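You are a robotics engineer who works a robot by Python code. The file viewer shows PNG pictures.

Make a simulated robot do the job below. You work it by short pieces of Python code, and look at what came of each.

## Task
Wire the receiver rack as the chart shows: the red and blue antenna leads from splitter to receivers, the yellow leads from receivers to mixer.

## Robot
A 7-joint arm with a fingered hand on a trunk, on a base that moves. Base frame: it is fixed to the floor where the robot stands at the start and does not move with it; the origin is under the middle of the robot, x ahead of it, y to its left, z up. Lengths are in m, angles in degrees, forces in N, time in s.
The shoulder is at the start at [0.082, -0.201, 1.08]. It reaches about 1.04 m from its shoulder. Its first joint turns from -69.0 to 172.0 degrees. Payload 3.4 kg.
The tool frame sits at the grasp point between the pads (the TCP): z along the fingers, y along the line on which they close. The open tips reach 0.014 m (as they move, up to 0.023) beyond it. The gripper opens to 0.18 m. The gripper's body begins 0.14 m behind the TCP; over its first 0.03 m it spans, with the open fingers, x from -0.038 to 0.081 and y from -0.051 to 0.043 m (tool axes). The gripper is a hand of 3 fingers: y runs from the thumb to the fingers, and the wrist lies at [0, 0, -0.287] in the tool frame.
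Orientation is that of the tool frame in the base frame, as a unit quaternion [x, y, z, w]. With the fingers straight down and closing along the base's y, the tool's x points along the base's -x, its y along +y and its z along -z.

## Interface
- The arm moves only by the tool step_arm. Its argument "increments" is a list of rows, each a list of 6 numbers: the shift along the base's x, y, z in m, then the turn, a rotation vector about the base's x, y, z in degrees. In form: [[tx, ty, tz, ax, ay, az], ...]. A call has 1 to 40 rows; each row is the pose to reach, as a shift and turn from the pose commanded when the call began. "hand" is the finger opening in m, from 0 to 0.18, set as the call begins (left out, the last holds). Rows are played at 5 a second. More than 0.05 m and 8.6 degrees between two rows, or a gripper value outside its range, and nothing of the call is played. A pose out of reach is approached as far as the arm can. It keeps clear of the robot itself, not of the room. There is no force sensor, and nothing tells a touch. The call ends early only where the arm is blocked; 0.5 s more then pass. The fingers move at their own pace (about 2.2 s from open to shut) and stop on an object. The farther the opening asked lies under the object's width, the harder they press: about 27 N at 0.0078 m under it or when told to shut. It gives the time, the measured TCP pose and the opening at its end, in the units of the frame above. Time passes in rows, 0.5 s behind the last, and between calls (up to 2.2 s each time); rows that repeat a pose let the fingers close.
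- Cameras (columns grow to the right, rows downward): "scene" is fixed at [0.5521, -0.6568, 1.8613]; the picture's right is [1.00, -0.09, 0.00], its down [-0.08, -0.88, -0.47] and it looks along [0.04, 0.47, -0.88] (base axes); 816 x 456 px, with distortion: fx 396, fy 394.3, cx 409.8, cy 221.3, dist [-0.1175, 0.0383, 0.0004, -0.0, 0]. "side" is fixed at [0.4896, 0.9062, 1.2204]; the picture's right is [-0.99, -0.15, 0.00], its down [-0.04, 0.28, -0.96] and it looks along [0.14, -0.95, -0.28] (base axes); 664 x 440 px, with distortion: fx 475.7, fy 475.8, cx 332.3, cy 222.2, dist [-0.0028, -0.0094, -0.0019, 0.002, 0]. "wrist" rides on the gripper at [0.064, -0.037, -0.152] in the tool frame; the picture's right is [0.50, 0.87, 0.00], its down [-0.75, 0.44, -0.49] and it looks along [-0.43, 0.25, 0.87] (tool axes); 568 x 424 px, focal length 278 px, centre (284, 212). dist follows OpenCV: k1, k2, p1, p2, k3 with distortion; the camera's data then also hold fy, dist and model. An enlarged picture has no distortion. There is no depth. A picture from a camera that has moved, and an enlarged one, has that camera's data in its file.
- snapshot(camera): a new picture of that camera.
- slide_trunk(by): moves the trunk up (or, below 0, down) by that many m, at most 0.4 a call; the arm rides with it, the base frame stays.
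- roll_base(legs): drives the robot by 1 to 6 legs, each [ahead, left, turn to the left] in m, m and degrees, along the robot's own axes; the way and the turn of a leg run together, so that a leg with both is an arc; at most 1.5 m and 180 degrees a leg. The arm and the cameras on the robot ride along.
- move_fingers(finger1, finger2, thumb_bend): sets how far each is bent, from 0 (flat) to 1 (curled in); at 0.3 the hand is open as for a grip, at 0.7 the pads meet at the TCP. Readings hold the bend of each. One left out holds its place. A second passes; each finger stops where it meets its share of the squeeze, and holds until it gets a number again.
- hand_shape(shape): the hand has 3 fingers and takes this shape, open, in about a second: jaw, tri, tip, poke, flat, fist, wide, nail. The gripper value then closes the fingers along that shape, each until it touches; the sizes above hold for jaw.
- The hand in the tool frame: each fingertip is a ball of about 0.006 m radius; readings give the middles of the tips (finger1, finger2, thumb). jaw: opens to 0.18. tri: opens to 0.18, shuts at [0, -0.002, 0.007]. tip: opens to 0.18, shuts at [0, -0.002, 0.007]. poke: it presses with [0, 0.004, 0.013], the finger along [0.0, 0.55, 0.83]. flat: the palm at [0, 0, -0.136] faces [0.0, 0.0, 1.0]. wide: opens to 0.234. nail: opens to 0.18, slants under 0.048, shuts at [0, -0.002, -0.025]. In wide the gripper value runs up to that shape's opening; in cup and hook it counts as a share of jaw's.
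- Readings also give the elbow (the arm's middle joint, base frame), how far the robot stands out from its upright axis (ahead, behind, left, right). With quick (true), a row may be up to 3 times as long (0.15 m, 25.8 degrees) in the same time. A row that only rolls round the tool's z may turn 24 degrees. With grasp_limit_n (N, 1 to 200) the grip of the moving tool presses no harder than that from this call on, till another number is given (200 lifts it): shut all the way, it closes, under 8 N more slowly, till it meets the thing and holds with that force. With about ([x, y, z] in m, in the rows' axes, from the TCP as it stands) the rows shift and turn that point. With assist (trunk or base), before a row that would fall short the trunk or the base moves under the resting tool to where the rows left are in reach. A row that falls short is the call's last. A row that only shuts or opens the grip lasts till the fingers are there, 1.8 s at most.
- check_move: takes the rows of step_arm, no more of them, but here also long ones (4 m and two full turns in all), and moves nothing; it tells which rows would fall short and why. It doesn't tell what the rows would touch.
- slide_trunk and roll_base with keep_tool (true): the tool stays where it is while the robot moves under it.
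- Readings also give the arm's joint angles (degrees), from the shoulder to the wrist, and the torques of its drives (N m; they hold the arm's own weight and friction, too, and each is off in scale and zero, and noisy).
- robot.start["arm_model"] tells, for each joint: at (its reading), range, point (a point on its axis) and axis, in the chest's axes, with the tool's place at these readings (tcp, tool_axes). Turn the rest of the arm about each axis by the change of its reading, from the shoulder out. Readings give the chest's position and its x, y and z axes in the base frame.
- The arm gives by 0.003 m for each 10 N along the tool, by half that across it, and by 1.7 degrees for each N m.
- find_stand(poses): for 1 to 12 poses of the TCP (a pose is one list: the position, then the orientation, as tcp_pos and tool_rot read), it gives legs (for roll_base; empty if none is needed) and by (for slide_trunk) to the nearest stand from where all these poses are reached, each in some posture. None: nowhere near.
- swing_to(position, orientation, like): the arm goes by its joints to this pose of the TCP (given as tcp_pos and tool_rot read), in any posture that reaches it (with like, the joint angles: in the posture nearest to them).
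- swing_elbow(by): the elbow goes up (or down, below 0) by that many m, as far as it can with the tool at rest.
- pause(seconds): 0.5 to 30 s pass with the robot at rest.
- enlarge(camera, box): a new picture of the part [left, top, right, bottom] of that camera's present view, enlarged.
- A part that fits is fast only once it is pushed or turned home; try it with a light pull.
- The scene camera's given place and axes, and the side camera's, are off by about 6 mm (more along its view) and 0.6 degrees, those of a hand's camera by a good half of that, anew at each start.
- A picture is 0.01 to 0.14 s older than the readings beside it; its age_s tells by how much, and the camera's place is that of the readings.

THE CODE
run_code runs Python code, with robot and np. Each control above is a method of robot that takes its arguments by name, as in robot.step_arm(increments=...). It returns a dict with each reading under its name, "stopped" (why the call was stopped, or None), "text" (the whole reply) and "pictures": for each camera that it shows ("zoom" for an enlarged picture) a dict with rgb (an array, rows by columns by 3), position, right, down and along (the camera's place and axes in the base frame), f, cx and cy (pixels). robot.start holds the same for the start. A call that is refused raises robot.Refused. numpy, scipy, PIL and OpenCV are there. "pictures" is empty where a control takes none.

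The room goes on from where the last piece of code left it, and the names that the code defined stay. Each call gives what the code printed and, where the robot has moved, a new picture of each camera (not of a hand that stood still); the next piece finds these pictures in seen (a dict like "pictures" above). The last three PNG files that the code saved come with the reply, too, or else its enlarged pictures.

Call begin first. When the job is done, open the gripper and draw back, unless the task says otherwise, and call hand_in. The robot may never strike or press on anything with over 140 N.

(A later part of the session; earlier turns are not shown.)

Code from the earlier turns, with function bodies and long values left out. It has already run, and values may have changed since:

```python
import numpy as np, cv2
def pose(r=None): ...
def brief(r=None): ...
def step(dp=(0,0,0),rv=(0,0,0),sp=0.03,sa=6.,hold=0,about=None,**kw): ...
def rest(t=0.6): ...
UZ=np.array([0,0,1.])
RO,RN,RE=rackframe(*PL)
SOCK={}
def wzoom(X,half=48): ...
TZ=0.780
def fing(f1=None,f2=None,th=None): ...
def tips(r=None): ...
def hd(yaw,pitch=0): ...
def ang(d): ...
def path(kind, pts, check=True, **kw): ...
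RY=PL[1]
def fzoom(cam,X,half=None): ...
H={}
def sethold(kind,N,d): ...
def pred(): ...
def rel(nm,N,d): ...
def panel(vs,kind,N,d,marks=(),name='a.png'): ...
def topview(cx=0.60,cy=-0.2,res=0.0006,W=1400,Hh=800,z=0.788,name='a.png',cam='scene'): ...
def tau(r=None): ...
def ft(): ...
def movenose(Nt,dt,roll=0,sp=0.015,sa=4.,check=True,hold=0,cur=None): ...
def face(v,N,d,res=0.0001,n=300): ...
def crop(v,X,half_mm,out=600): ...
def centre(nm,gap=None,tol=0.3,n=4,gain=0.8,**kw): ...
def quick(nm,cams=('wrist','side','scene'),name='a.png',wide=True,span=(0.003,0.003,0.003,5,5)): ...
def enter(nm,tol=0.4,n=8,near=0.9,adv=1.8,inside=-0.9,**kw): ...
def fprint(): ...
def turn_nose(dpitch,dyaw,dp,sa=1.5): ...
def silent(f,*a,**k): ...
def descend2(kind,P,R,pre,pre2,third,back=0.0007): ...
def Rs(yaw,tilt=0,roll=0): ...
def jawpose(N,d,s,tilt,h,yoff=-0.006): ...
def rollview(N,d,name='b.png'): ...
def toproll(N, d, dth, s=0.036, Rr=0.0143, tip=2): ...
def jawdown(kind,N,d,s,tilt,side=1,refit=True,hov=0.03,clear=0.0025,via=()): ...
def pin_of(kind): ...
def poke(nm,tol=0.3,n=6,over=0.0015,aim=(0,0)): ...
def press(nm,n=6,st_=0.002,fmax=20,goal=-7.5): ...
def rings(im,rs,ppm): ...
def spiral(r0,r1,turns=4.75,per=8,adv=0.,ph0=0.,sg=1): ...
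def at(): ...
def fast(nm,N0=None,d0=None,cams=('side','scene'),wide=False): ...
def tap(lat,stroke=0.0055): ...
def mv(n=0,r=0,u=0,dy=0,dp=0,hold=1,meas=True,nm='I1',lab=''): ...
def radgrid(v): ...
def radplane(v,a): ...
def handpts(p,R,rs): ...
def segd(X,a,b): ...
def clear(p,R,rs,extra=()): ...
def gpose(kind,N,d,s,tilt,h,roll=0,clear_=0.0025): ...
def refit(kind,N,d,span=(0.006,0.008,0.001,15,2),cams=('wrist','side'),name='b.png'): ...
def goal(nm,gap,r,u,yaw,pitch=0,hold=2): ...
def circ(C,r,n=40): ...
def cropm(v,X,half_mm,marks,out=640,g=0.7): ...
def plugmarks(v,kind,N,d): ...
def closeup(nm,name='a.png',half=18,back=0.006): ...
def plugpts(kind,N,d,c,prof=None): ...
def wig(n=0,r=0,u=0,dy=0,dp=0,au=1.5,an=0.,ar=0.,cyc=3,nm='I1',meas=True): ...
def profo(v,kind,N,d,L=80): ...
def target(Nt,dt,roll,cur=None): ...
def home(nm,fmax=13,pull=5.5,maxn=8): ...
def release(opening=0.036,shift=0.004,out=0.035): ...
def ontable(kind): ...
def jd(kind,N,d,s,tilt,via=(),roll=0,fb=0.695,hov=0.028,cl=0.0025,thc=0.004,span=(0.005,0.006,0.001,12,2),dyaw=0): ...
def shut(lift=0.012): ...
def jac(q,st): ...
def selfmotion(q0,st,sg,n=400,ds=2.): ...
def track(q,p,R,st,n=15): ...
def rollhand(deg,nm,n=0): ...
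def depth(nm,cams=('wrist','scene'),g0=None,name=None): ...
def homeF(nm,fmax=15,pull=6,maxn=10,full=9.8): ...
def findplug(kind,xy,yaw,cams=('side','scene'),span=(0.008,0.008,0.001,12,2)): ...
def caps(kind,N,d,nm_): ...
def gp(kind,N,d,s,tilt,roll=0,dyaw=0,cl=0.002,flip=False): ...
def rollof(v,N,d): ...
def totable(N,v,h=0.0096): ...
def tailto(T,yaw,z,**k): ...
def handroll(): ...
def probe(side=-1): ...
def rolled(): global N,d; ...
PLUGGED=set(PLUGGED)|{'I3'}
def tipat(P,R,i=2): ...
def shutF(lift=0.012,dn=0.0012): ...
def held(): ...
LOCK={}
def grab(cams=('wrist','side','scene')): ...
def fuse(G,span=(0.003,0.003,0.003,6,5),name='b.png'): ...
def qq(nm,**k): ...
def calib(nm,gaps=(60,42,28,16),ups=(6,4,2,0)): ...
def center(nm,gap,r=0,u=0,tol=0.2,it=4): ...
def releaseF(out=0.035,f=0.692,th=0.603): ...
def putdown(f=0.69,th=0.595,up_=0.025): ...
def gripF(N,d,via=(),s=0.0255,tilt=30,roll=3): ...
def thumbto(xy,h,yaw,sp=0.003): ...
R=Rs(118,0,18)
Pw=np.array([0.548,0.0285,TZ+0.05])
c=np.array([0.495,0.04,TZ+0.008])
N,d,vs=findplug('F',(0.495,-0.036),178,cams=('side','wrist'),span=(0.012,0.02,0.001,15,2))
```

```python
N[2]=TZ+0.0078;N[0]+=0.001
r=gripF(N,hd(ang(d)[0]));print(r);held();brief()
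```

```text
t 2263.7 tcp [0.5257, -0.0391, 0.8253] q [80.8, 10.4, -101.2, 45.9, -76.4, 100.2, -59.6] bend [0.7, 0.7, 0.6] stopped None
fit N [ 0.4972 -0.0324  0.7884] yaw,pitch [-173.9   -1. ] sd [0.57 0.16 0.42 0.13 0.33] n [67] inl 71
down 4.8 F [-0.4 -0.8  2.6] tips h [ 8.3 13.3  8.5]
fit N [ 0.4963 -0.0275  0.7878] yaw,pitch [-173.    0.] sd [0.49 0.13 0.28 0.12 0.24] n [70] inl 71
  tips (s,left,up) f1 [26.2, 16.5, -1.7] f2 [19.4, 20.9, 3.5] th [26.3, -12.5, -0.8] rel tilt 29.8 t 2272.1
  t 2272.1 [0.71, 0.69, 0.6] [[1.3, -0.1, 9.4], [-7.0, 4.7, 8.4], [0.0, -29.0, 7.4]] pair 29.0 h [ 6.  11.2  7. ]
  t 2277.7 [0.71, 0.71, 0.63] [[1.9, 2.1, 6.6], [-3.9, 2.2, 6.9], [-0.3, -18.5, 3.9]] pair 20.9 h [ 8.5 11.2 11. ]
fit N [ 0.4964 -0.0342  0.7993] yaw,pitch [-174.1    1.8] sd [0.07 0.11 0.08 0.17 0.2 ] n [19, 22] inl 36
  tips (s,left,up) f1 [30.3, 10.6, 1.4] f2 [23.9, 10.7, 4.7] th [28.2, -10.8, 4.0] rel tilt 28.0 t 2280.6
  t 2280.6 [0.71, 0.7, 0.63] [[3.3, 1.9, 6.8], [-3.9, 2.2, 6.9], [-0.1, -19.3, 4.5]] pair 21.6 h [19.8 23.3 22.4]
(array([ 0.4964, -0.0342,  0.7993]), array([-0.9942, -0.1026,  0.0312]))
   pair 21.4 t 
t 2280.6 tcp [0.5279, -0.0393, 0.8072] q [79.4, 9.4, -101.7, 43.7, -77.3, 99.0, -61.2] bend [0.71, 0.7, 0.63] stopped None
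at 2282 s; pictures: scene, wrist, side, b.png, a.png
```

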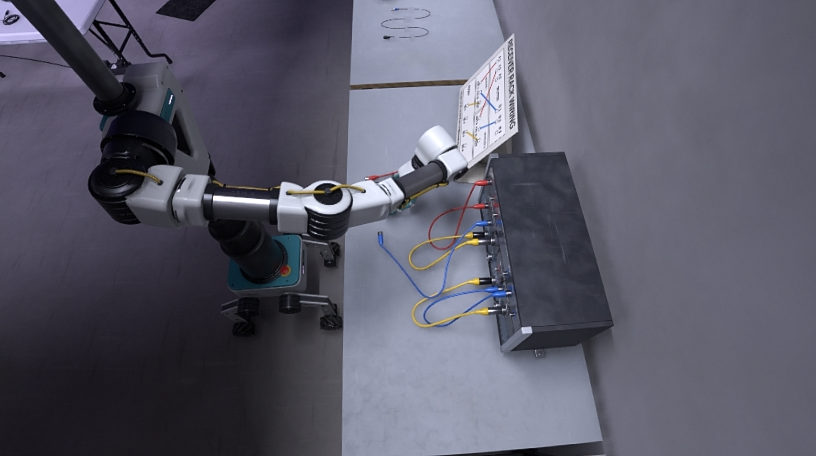

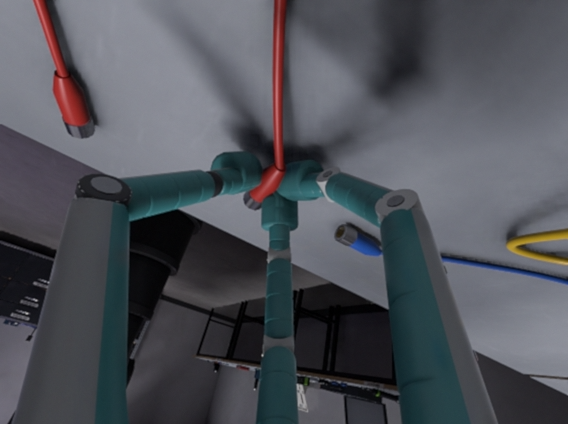

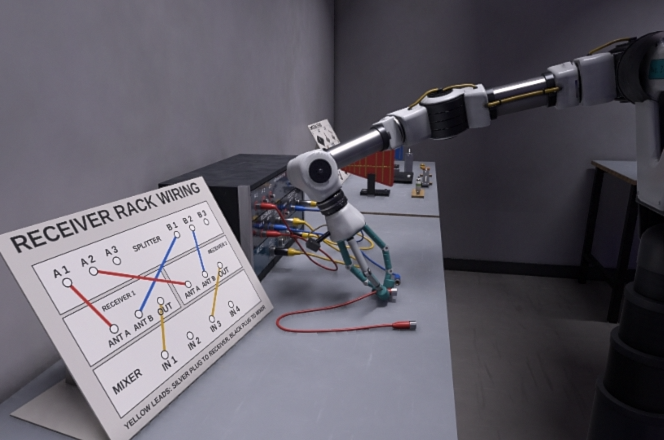

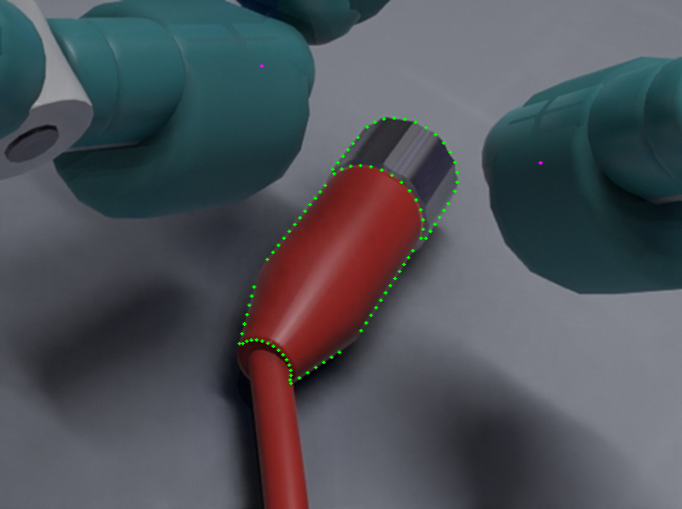

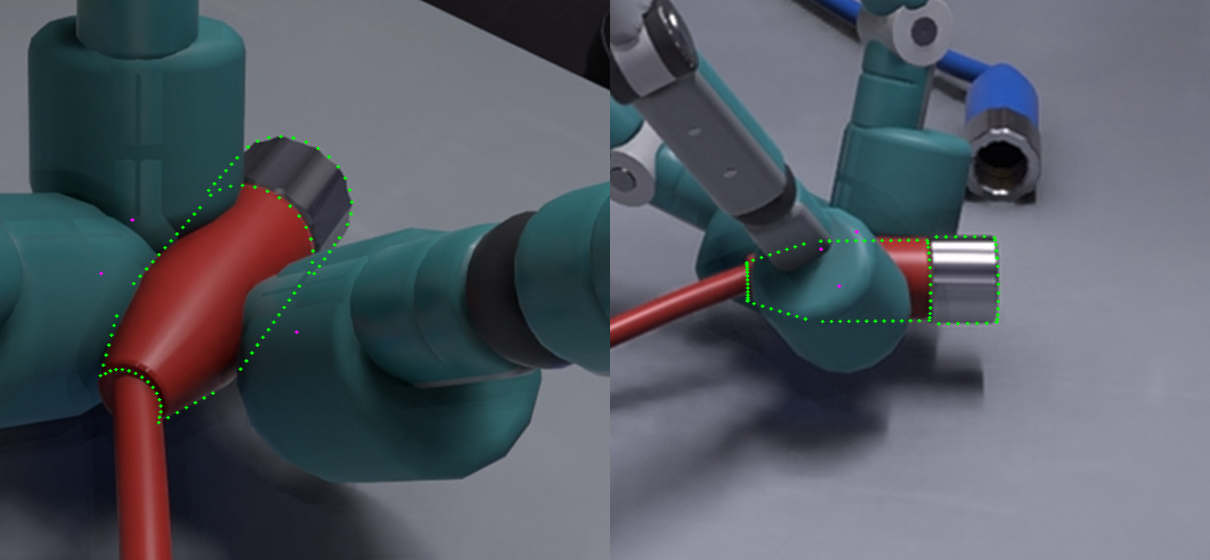

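```python
tailto((0.56,-0.04),183,0.87,sp=0.012,sa=5);held()
tailto((0.58,-0.08),150,0.99,sp=0.012,sa=5);held()
tailto((0.57,-0.14),70,1.0,sp=0.010,sa=5);held()
tailto((0.57,-0.26),5,1.0,sp=0.010,sa=5);held();rest();brief()
```

```text
pair 21.4 t 
   pair 21.4 t 
   pair 20.9 t 
   pair 21.1 t 
t 2300.2 tcp [0.5816, -0.2522, 1.0081] q [102.8, 65.8, -96.8, 110.2, -101.2, 68.7, 132.5] bend [0.71, 0.7, 0.63] stopped None
at 2300 s; pictures: scene, wrist, side
```

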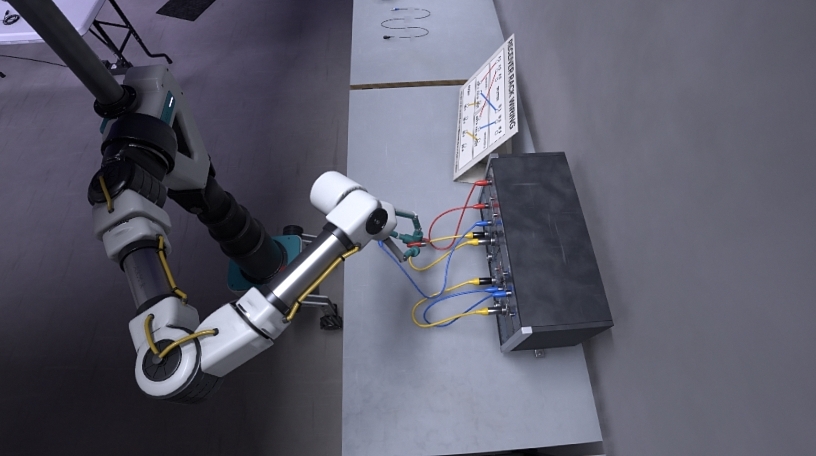

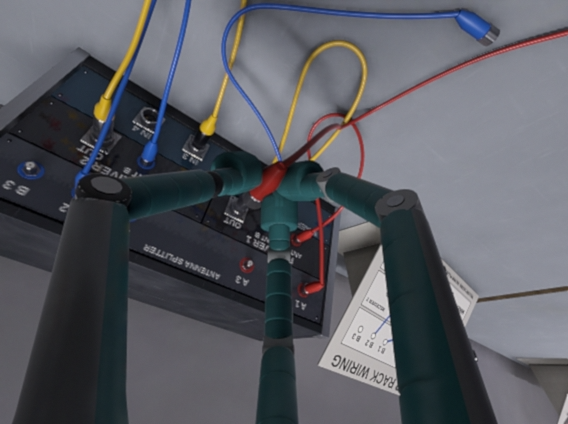

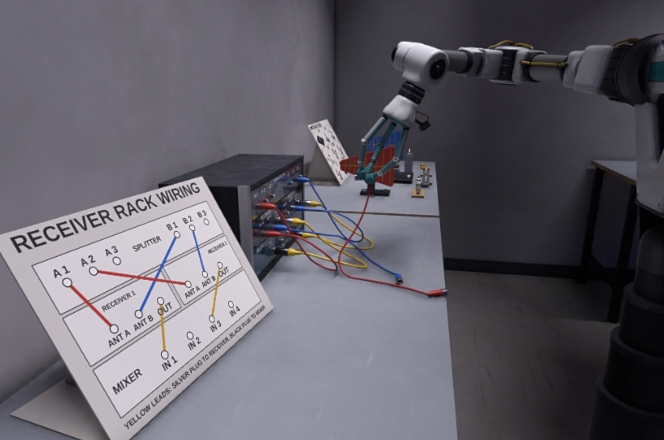

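```python
tailto((0.68,-0.32),RY,1.02,sp=0.010,sa=5);held();rest();brief()
```

```text
pair 21.1 t 
t 2305.2 tcp [0.6942, -0.3115, 1.03] q [102.4, 58.3, -96.1, 87.0, -97.8, 67.2, 123.5] bend [0.71, 0.7, 0.63] stopped None
at 2305 s; pictures: scene, wrist, side
```

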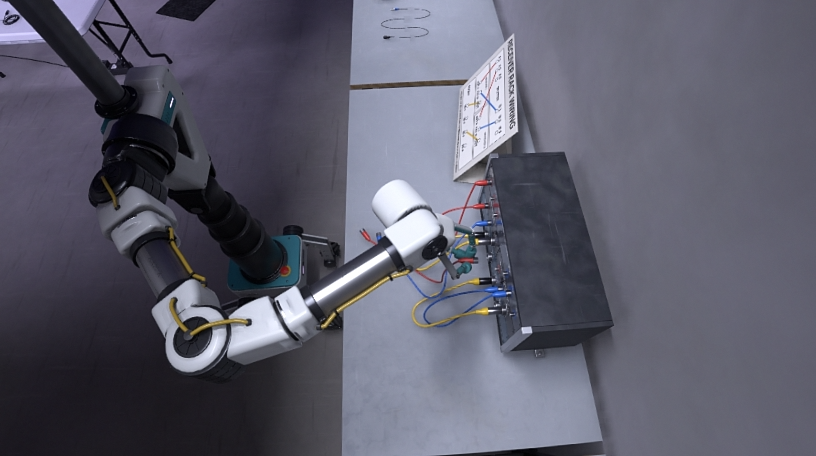

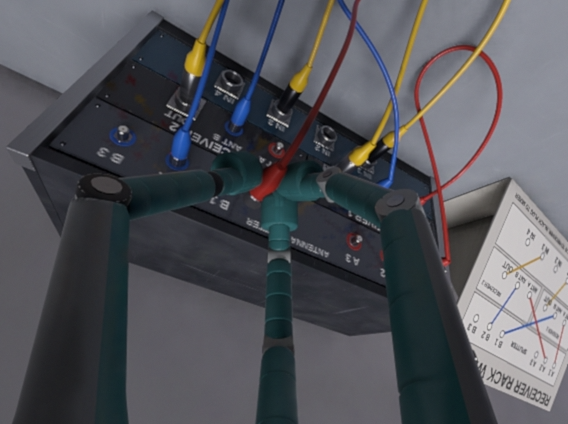

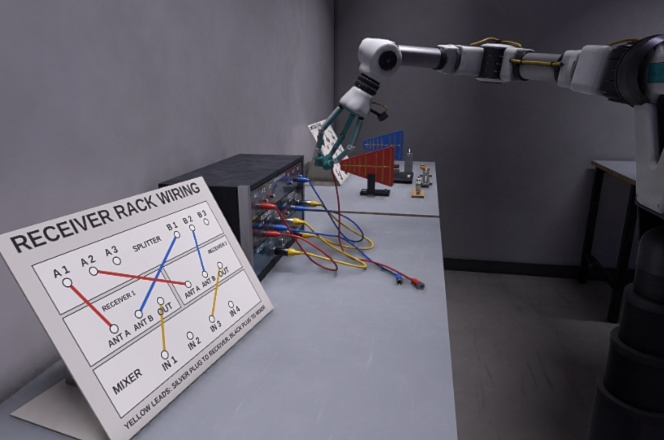

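```python
nm='R2A';print(handroll())
for ro in(-15,-10,-5,0,5): print(ro,clear(*target(SOCK[nm]+RN*0.0105,hd(RY),ro),(0.003,0.005,0.018)),clear(*target(SOCK[nm]+RN*0.0105,hd(RY),ro),(0.009,0.009,0.028)))
tailto((0.705,-0.31),RY,1.0,sp=0.008,sa=5)
LOCK['on']=False
G=[]
for g,u in zip((48,46,44),(80,50,25)):
    N,d=pred();step(SOCK[nm]-RN*g*1e-3+UZ*u*1e-3-N,sp=0.006,hold=1);G.append(grab())
H['G']=G;N,d=fuse(G,span=(0.003,0.002,0.002,3,3));print(rel(nm,N,d));held()
```

```text
3.0
-15 {'R2A': 4.1, 'rack': 4.4, 'R2B': 16.9, 'R2Bc': 21.3} {'rack': 1.3, 'R2A': 4.5, 'R2B': 9.0, 'R2Bc': 13.5}
-10 {'R2A': 4.1, 'rack': 4.4, 'R2B': 15.3, 'R2Bc': 19.6} {'rack': 1.3, 'R2A': 4.5, 'R2B': 6.6, 'R2Bc': 11.1}
-5 {'R2A': 4.1, 'rack': 4.4, 'R2B': 13.5, 'R2Bc': 17.6} {'rack': 1.3, 'R2A': 4.5, 'R2B': 4.5, 'R2Bc': 9.1}
0 {'R2A': 4.1, 'rack': 4.4, 'R2B': 11.3, 'R2Bc': 15.4} {'rack': 1.3, 'R2B': 2.6, 'R2A': 4.5, 'R2Bc': 7.0}
5 {'R2A': 4.1, 'rack': 4.4, 'R2B': 8.8, 'R2Bc': 12.8} {'R2B': 0.4, 'rack': 1.3, 'R2A': 4.5, 'R2Bc': 4.5}
fit N [ 0.7464 -0.3005  0.9142] yaw,pitch [-4.  -1.6] sd [0.03 0.04 0.05 0.1  0.14] n [21, 11, 31, 20, 11, 40, 20, 6, 42] inl 164
  tips (s,left,up) f1 [28.1, 11.8, 0.9] f2 [22.5, 11.0, 3.0] th [26.7, -9.8, 2.2] rel tilt 29.8 t 2314.7
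{'right': np.float64(1.83), 'up': np.float64(25.32), 'gap': np.float64(44.88), 'yaw': np.float64(-1.6), 'pitch': np.float64(-1.6)}
   pair 21.1 t
at 2315 s; pictures: scene, wrist, side, b.png
```

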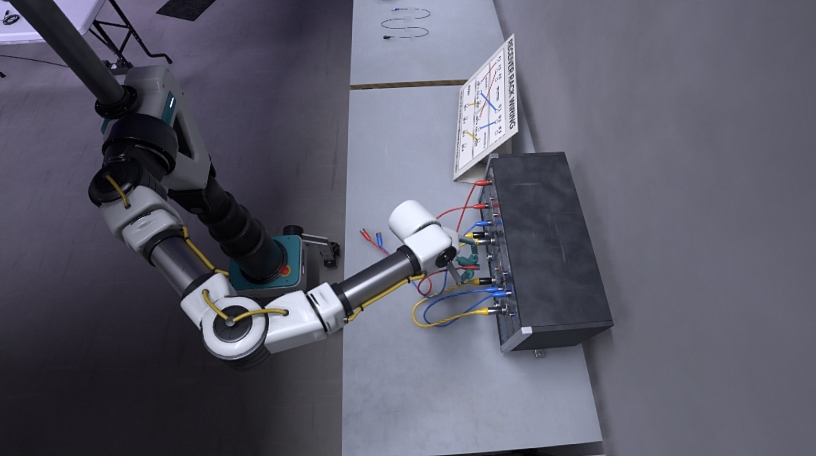

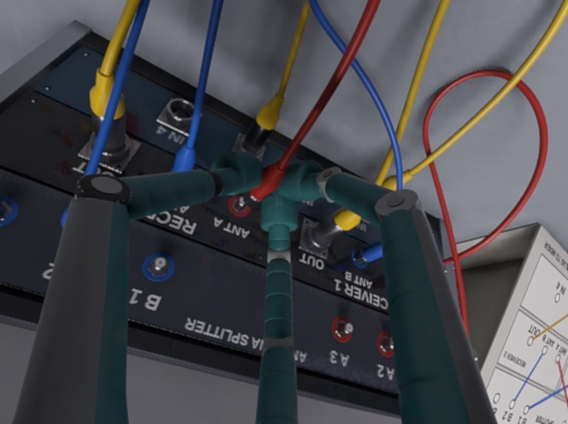

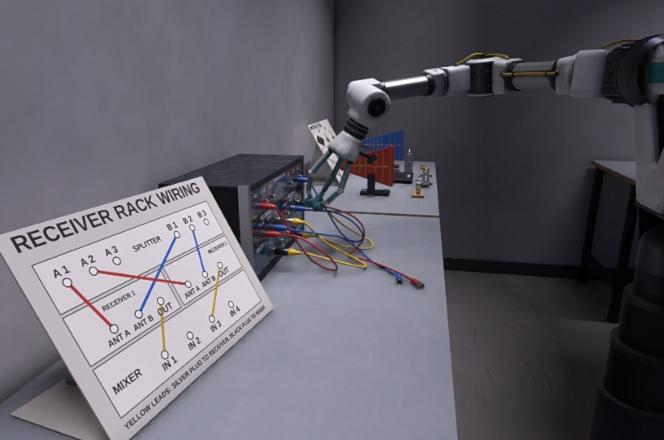

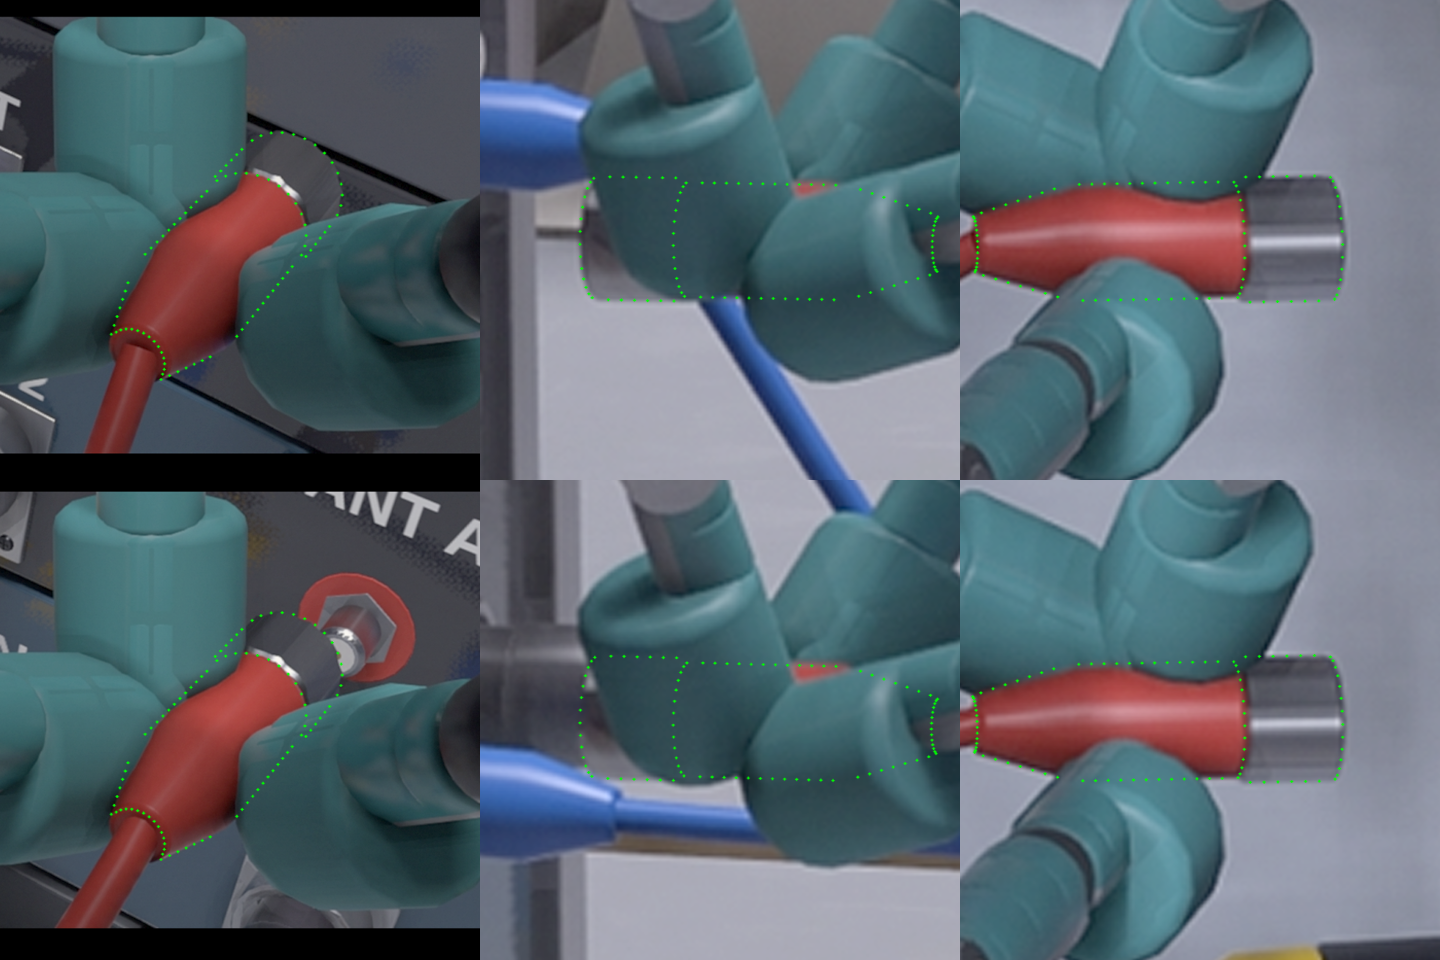

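```python
H['t0']=tau()
Nt=SOCK[nm]-RN*0.030+UZ*0.003
movenose(Nt,hd(RY,0.5),roll=-7,sp=0.004,sa=3,hold=1,cur=H['last']);sethold('F',Nt,hd(RY,0.5));qq(nm)
goal(nm,17,0,0.8,0,pitch=0.5);
e=goal(nm,7,-0.1,0.4,0,pitch=0.5); fprint();H['t0']=tau()
center(nm,2,r=-0.1,u=0.4,tol=.3,it=1); center(nm,0.5,r=-0.1,u=0.4,tol=.3,it=1)
closeup(nm,'b.png',half=14,back=0.002);print(clear(*pose(),(0.003,0.005,0.018)),handroll());brief()
```

```text
L {'right': 0.16, 'up': 3.26, 'gap': 30.39, 'yaw': -0.1, 'pitch': 0.2}
goal (17, 0, 0.8, 0)  L {'right': -0.45, 'up': 0.42, 'gap': 17.01, 'yaw': -0.1, 'pitch': 0.3}
goal (7, -0.1, 0.4, 0)  L {'right': 0.49, 'up': 0.23, 'gap': 6.92, 'yaw': -0.1, 'pitch': 0.7}
   F(back,right,up) [-0.4 -0.5 -1.2] [[0.0016, 0.0022, 0.0064], [-0.0001, -0.0193, 0.0045]]
 (np.float64(4.92), np.float64(-0.59), np.float64(0.17), 0, 0) [0.5 0.1 0.4]  L {'right': -0.82, 'up': 0.36, 'gap': 1.81, 'yaw': -0.1, 'pitch': 0.6}
 (np.float64(1.31), np.float64(0.72), np.float64(0.04), 0, 0) [-0.3 -0.2 -0.5]  L {'right': 0.18, 'up': 0.78, 'gap': 1.56, 'yaw': -0.1, 'pitch': 0.7}
{'R2A': 13.9, 'R2B': 16.2, 'rack': 16.6, 'R2Bc': 19.7} -4.4
t 2325.1 tcp [0.7601, -0.2882, 0.8956] q [91.8, 45.7, -100.5, 74.4, -109.1, 56.0, 126.1] bend [0.71, 0.7, 0.63] stopped None
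at 2325 s; pictures: scene, wrist, side, b.png
```

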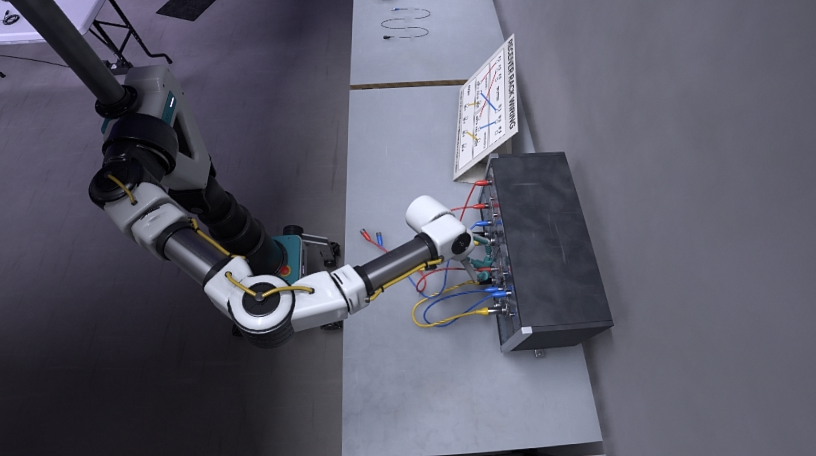

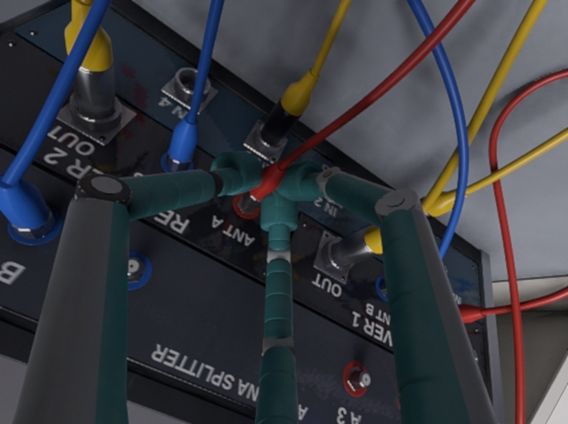

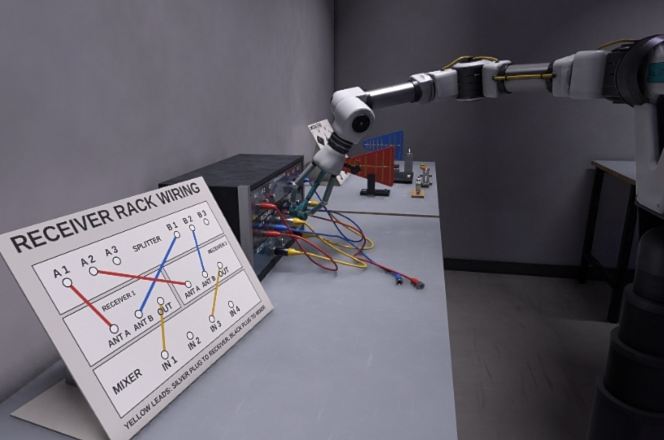

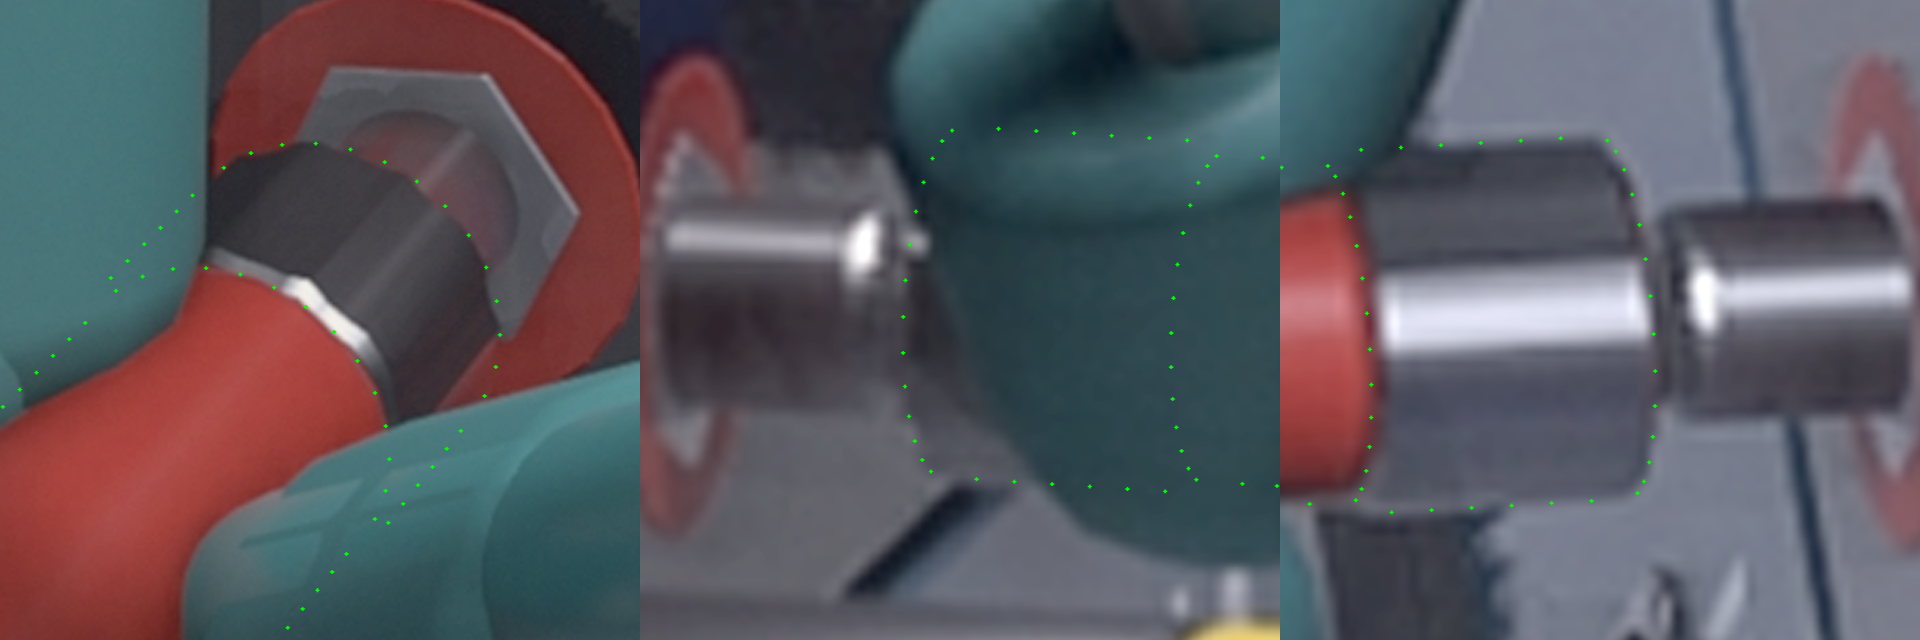

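```python
for i in range(4):
    e=mv(n=1.5,u=-0.1,nm=nm)
    if silent(fprint)[0]>7: break
closeup(nm,'b.png',half=14,back=0.002)
```

```text
(1.5, 0, -0.1, 0, 0) [ 0.1 -0.1 -0.3]  L {'right': 0.29, 'up': 0.59, 'gap': -0.5, 'yaw': -0.1, 'pitch': 0.6}
 (1.5, 0, -0.1, 0, 0) [ 1.5 -0.   0.1]  L {'right': 0.3, 'up': 0.93, 'gap': -1.39, 'yaw': -0.1, 'pitch': 0.6}
 (1.5, 0, -0.1, 0, 0) [ 3.8 -0.1  0.3]  L {'right': 0.26, 'up': 0.96, 'gap': -3.12, 'yaw': -0.1, 'pitch': 0.6}
 (1.5, 0, -0.1, 0, 0) [4.9 0.1 1.4]  L {'right': 0.25, 'up': 0.57, 'gap': -3.29, 'yaw': -0.1, 'pitch': 0.6}
at 2330 s; pictures: scene, wrist, side, b.png
```

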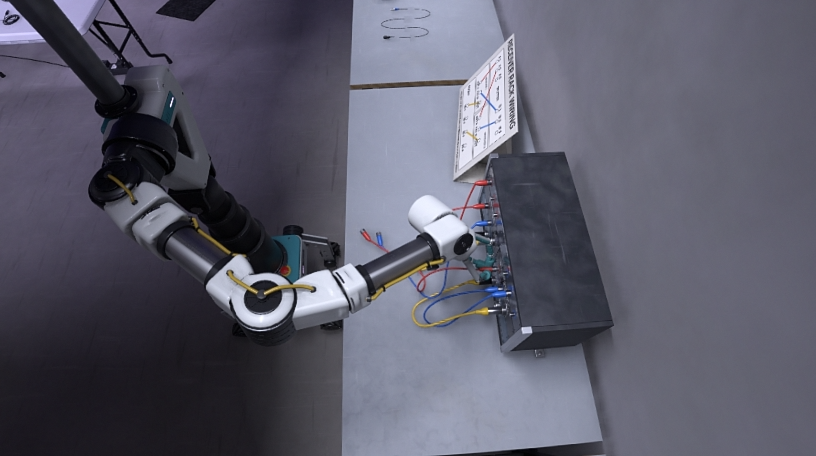

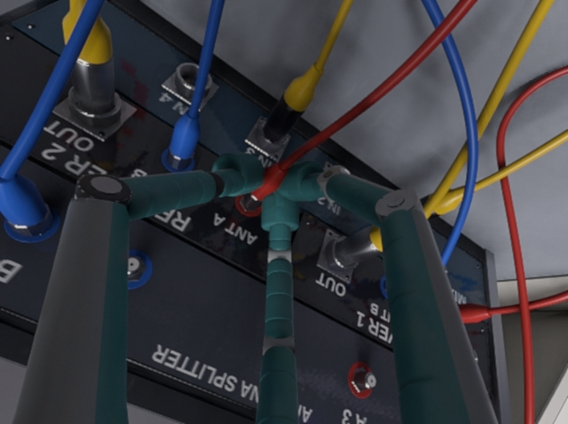

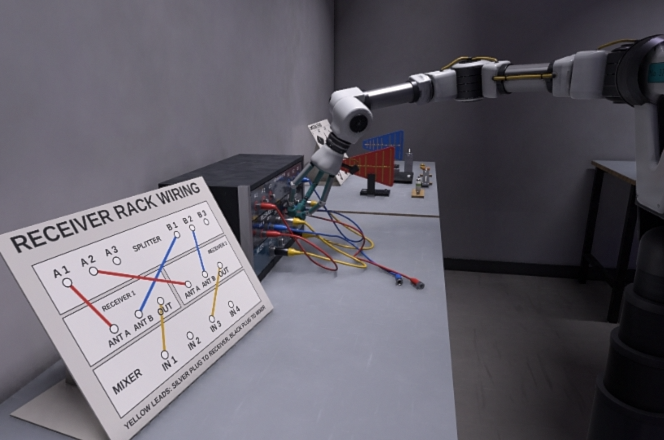

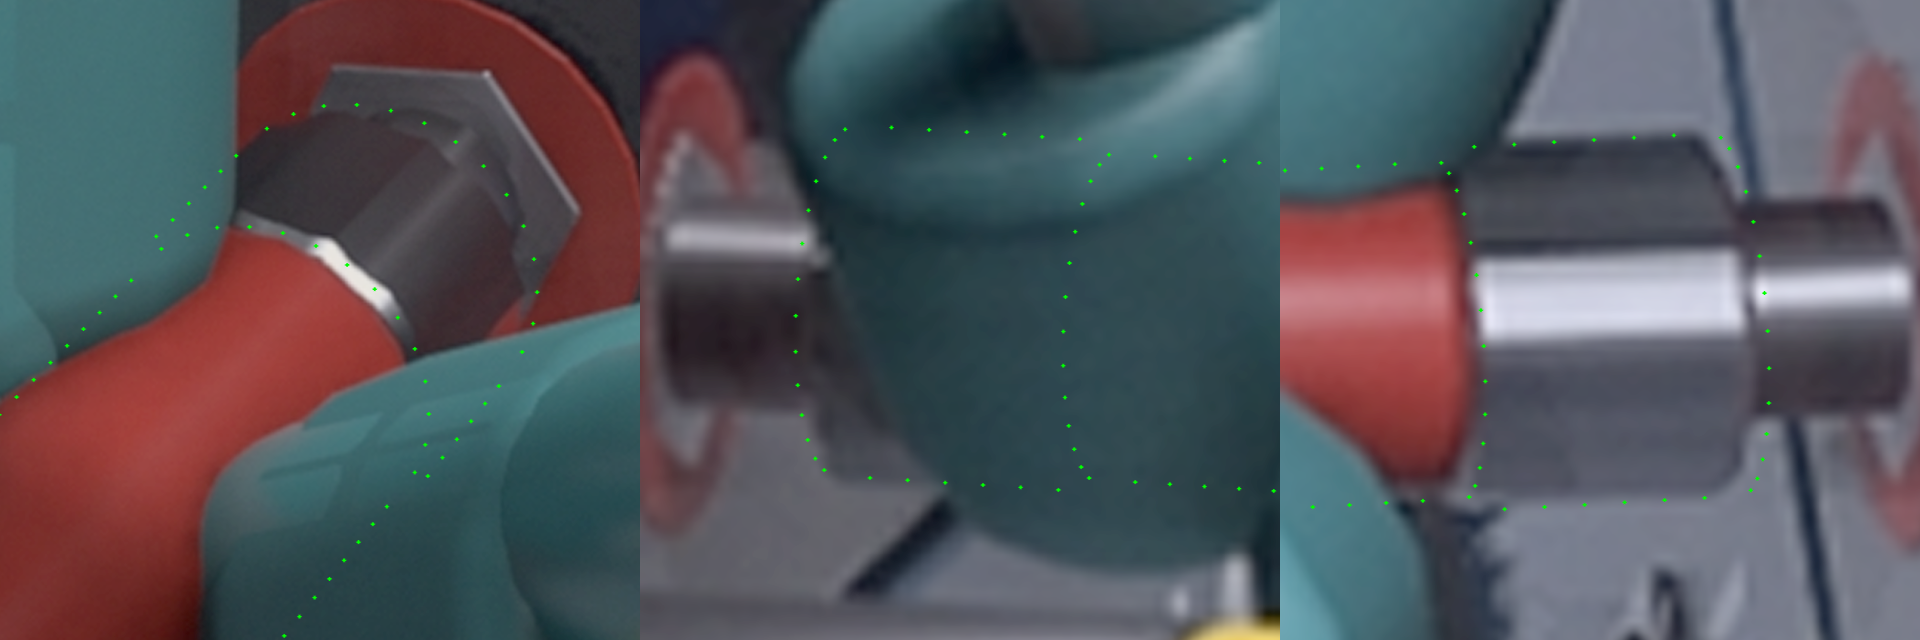

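```python
LOCK['on']=False
ok=homeF(nm,fmax=15,full=9.5);print(ok)
```

```text
(2, 0, 0, 0, 0) [ 6.1 -0.1  0.3]
 (2, 0, 0, 0, 0) [8.6 0.1 1.9]
 (2, 0, 0, 0, 0) [12.3  1.2  2.4]
 (2, 0, 0, 0, 0) [10.9  0.8  2.7]
 (2, 0, 0, 0, 0) [10.1  0.5  1. ]
 (2, 0, 0, 0, 0) [14.2  1.   2.6]
 (2, 0, 0, 0, 0) [17.9  1.3  3.6]
pressed depth 11.4 {'rack': 2.0, 'R2A': 2.9, 'R2B': 12.8, 'R2Bc': 17.7}
 (np.float64(-7.445088852675454), 0, 0, 0, 0) [3.5 0.3 0.8]
 (-0.9, 0, 0, 0, 0) [-1.1 -0.7  0.7]
 (-0.9, 0, 0, 0, 0) [-3.4 -1.4  0.8]
 (-0.9, 0, 0, 0, 0) [-5.4 -1.5  0.2]
 (-0.9, 0, 0, 0, 0) [-8.3 -2.7 -1.2]
pulled depth 9.98 HOLDS
 (np.float64(3.549195711426195), 0, 0, 0, 0) [-0.2 -0.9  1.6]
True
at 2342 s; pictures: scene, wrist, side, b.png
```

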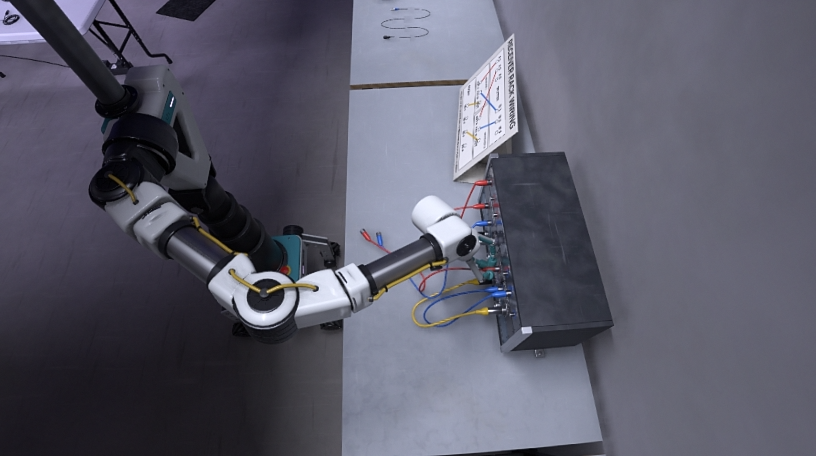

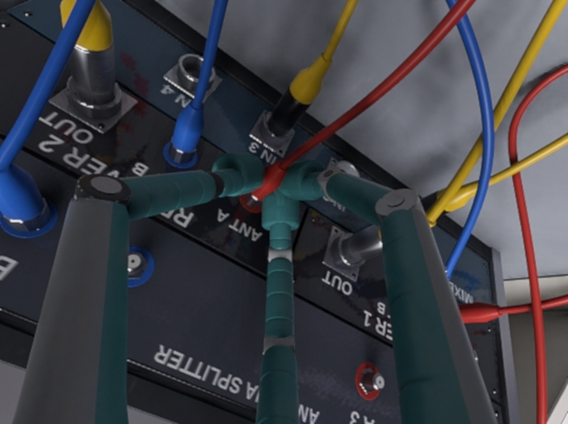

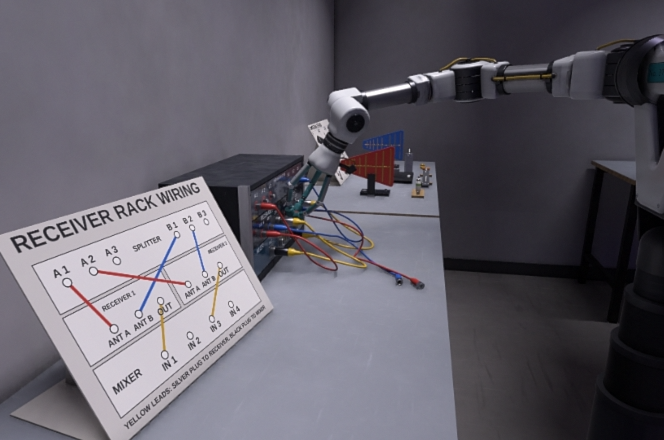

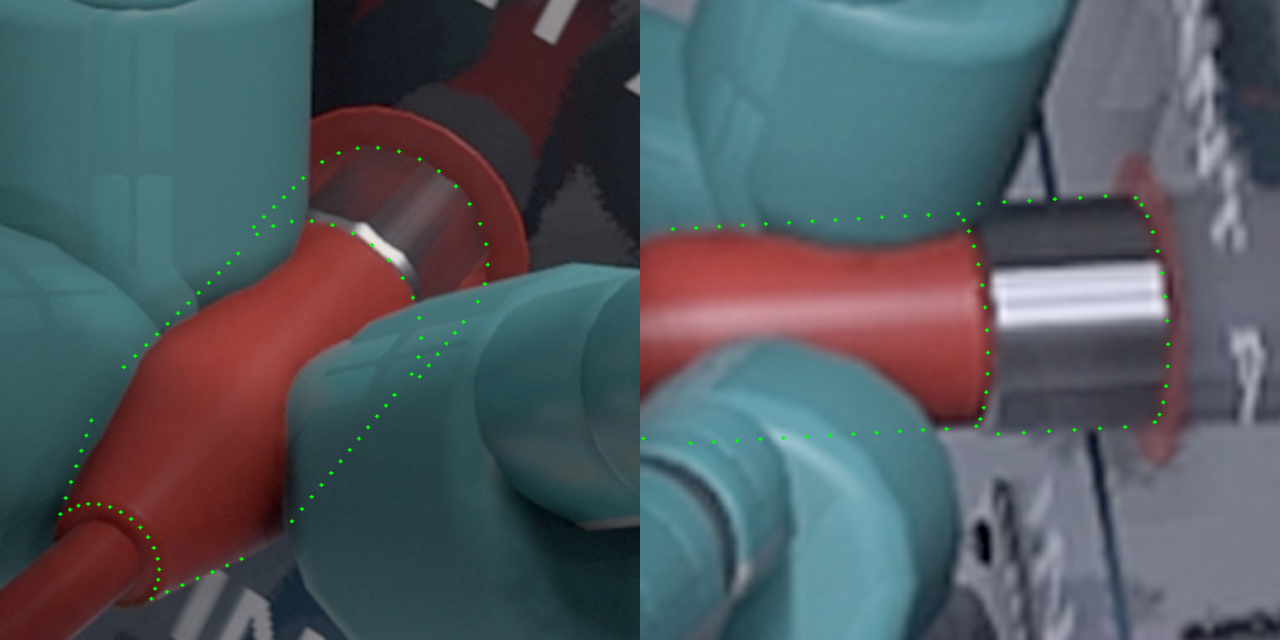

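```python
mv(n=0.3,r=-0.3,nm=nm,meas=False)
releaseF();PLUGGED.add('R2A')
step(-RN*0.02+UZ*0.03,sp=0.008);fprint();rest()
print(depth(nm,cams=('wrist','scene'),name='b.png'))
step([-0.03,0,0.05],sp=0.012)
path('0',[([0.62,-0.42,1.01],Rs(15,20,0)),([0.56,-0.62,0.98],Rs(40,10,0))]);rest();brief()
topview(0.60,-0.22,0.0005,1300,900,name='a.png');
```

```text
(0.3, -0.3, 0, 0, 0) [2.4 0.1 1.5]
  t 2343.5 [0.69, 0.69, 0.59] [[7.5, 3.9, 8.1], [-6.7, 3.8, 7.8], [-0.1, -25.8, 5.7]] pair 30.8 h [105.  112.4 113.1]
   F(back,right,up) [-0.6 -0.3 -0.5] [[0.0075, 0.0039, 0.0081], [-0.0001, -0.0258, 0.0057]]
   F(back,right,up) [-0.1 -0.  -0.1] [[0.0075, 0.0039, 0.0081], [-0.0005, -0.0284, 0.0075]]
   F(back,right,up) [-0.4  0.1 -0.6] [[0.0075, 0.0039, 0.0081], [-0.0001, -0.0288, 0.007]]
   F(back,right,up) [-0.3  0.3 -0.4] [[0.0075, 0.0039, 0.0081], [-0.0001, -0.0288, 0.007]]
9.92
t 2355.1 tcp [0.5594, -0.6195, 0.9805] q [93.9, 73.3, -91.4, 54.4, -81.4, 85.5, 31.0] bend [0.69, 0.69, 0.6] stopped None
at 2355 s; pictures: scene, wrist, side, b.png, a.png
```

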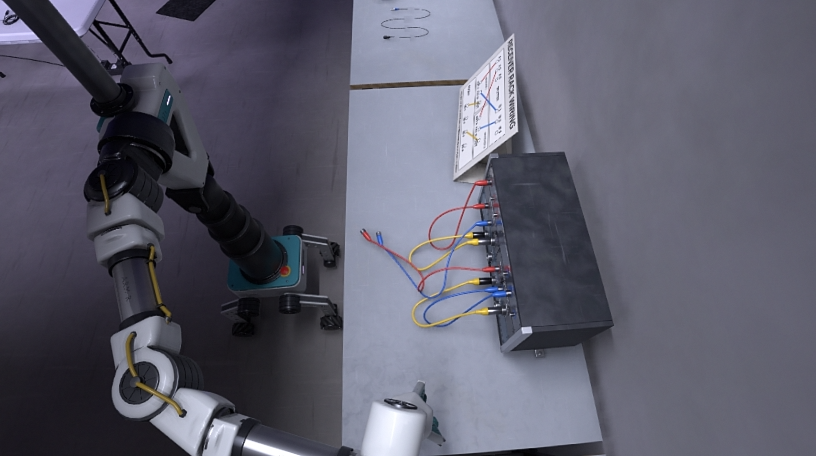

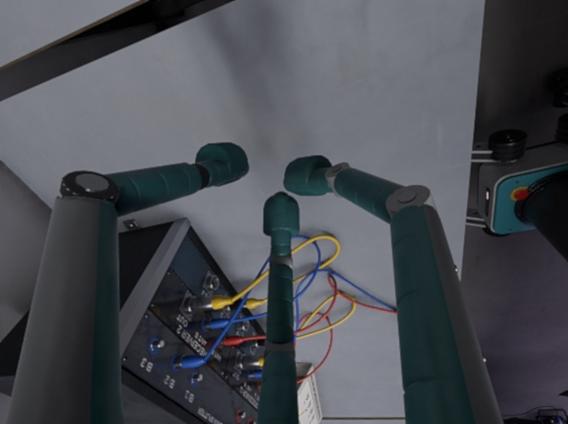

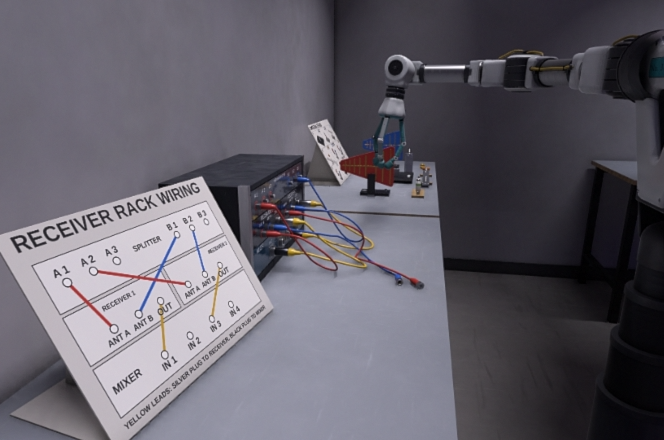

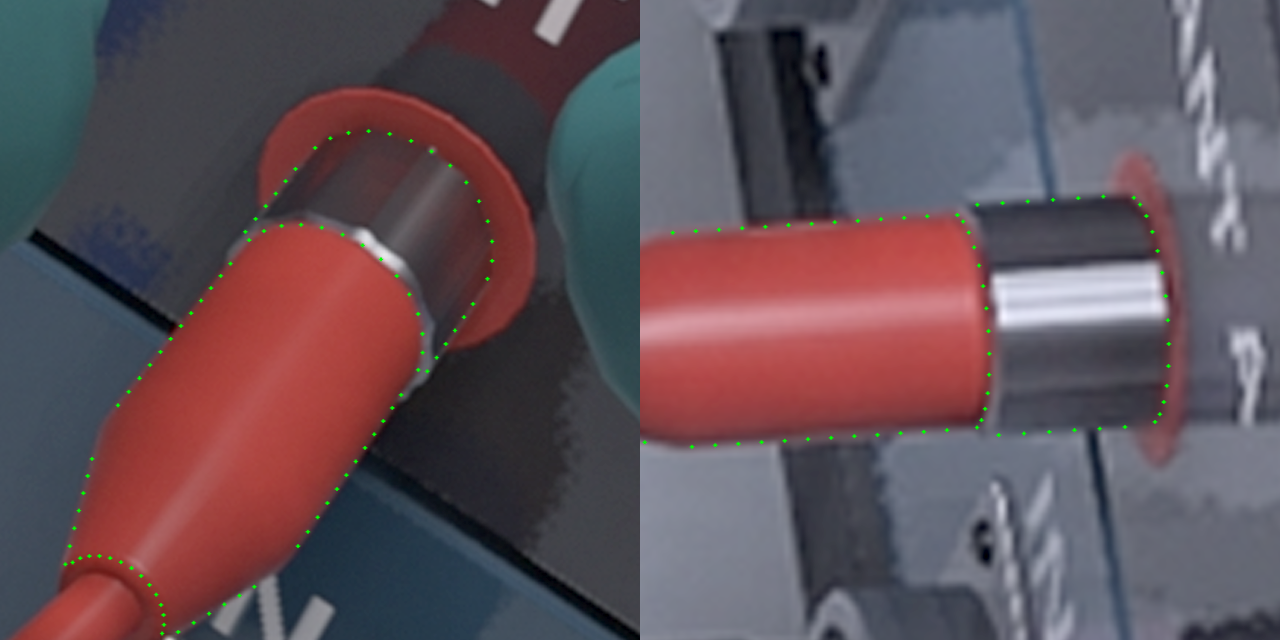

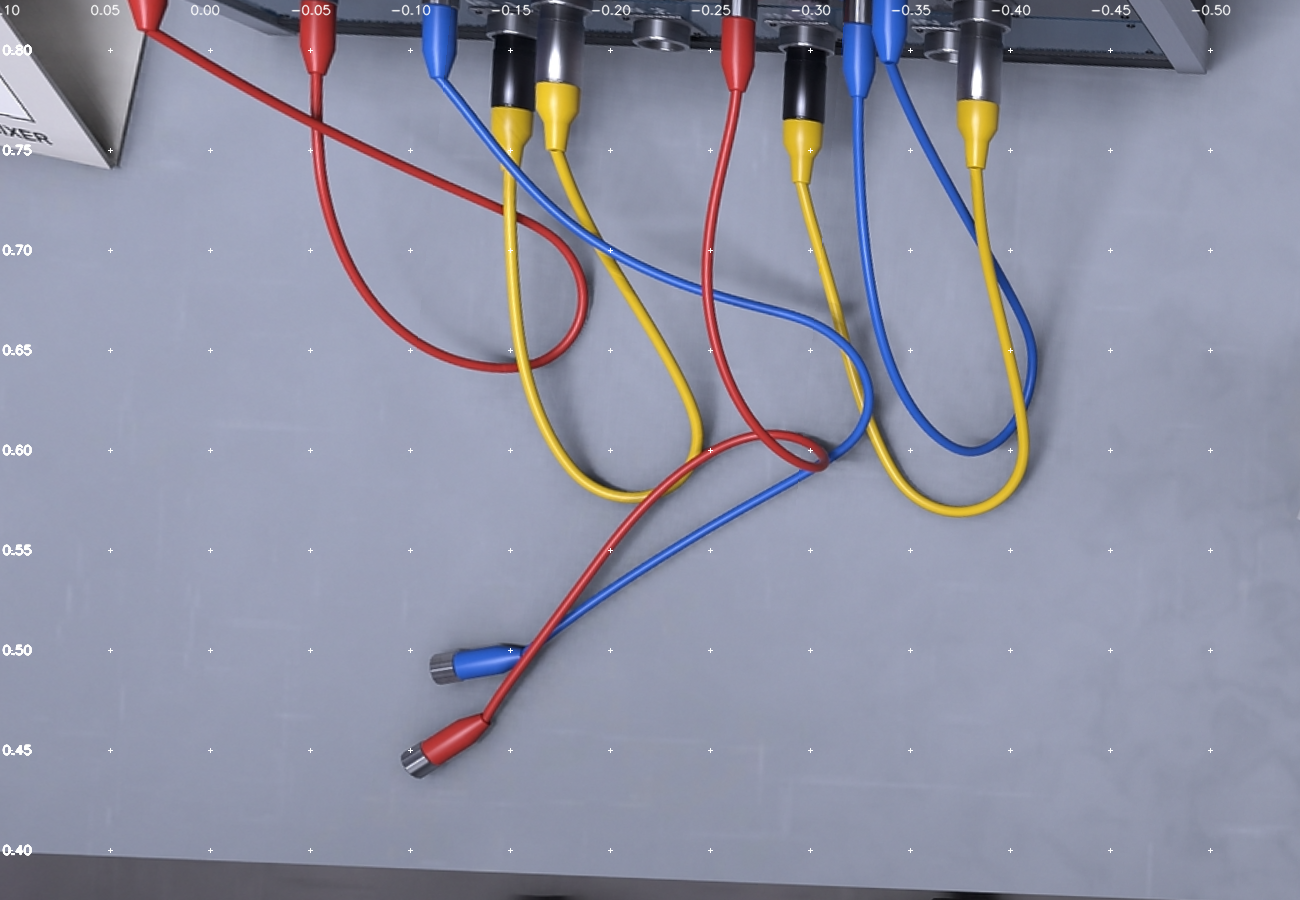

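```python
Nr,dr,vs=findplug('F',(0.442,-0.099),122);panel(vs,'F',Nr,dr,[],'b.png');print(Nr,ang(dr))
Nb,db,vs=findplug('F',(0.491,-0.113),97);print(Nb,ang(db))
fing(0.48,0.48,0.603)
R=Rs(175,0,18);Pw=np.array([0.4745,-0.121,TZ+0.04])
path('0',[([0.52,-0.42,0.98],Rs(80,0,8)),([0.48,-0.20,0.93],Rs(150,0,15)),(tipat(Pw,R),R)]);rest();brief();t0=tau()
thumbto((0.4745,-0.121),0.028,175,sp=0.005)
rest();c=np.array([0.475,-0.12,TZ+0.008]);panel([wzoom(c,110),fzoom('side',c)],'F',Nb,db,[tips()],'a.png')
```

```text
fit N [ 0.4426 -0.1007  0.7875] yaw,pitch [122.2   0.6] sd [0.06 0.08 0.07 0.13 0.15] n [72, 56] inl 107
[ 0.4426 -0.1007  0.7875] (np.float64(122.17209577141116), np.float64(0.6395021523120191))
fit N [ 0.4908 -0.1135  0.7875] yaw,pitch [98.9  0.3] sd [0.06 0.06 0.07 0.15 0.15] n [71, 37] inl 87
[ 0.4908 -0.1135  0.7875] (np.float64(98.88601691767822), np.float64(0.2814201506320667))
t 2362.8 tcp [0.4711, -0.1448, 0.8361] q [85.5, 32.4, -101.9, 97.3, -103.4, 92.5, -18.0] bend [0.48, 0.48, 0.6] stopped None
[ 0.4744 -0.1215  0.808 ] [-0.2 -0.2  0.8]
at 2365 s; pictures: scene, wrist, side, b.png, a.png
```

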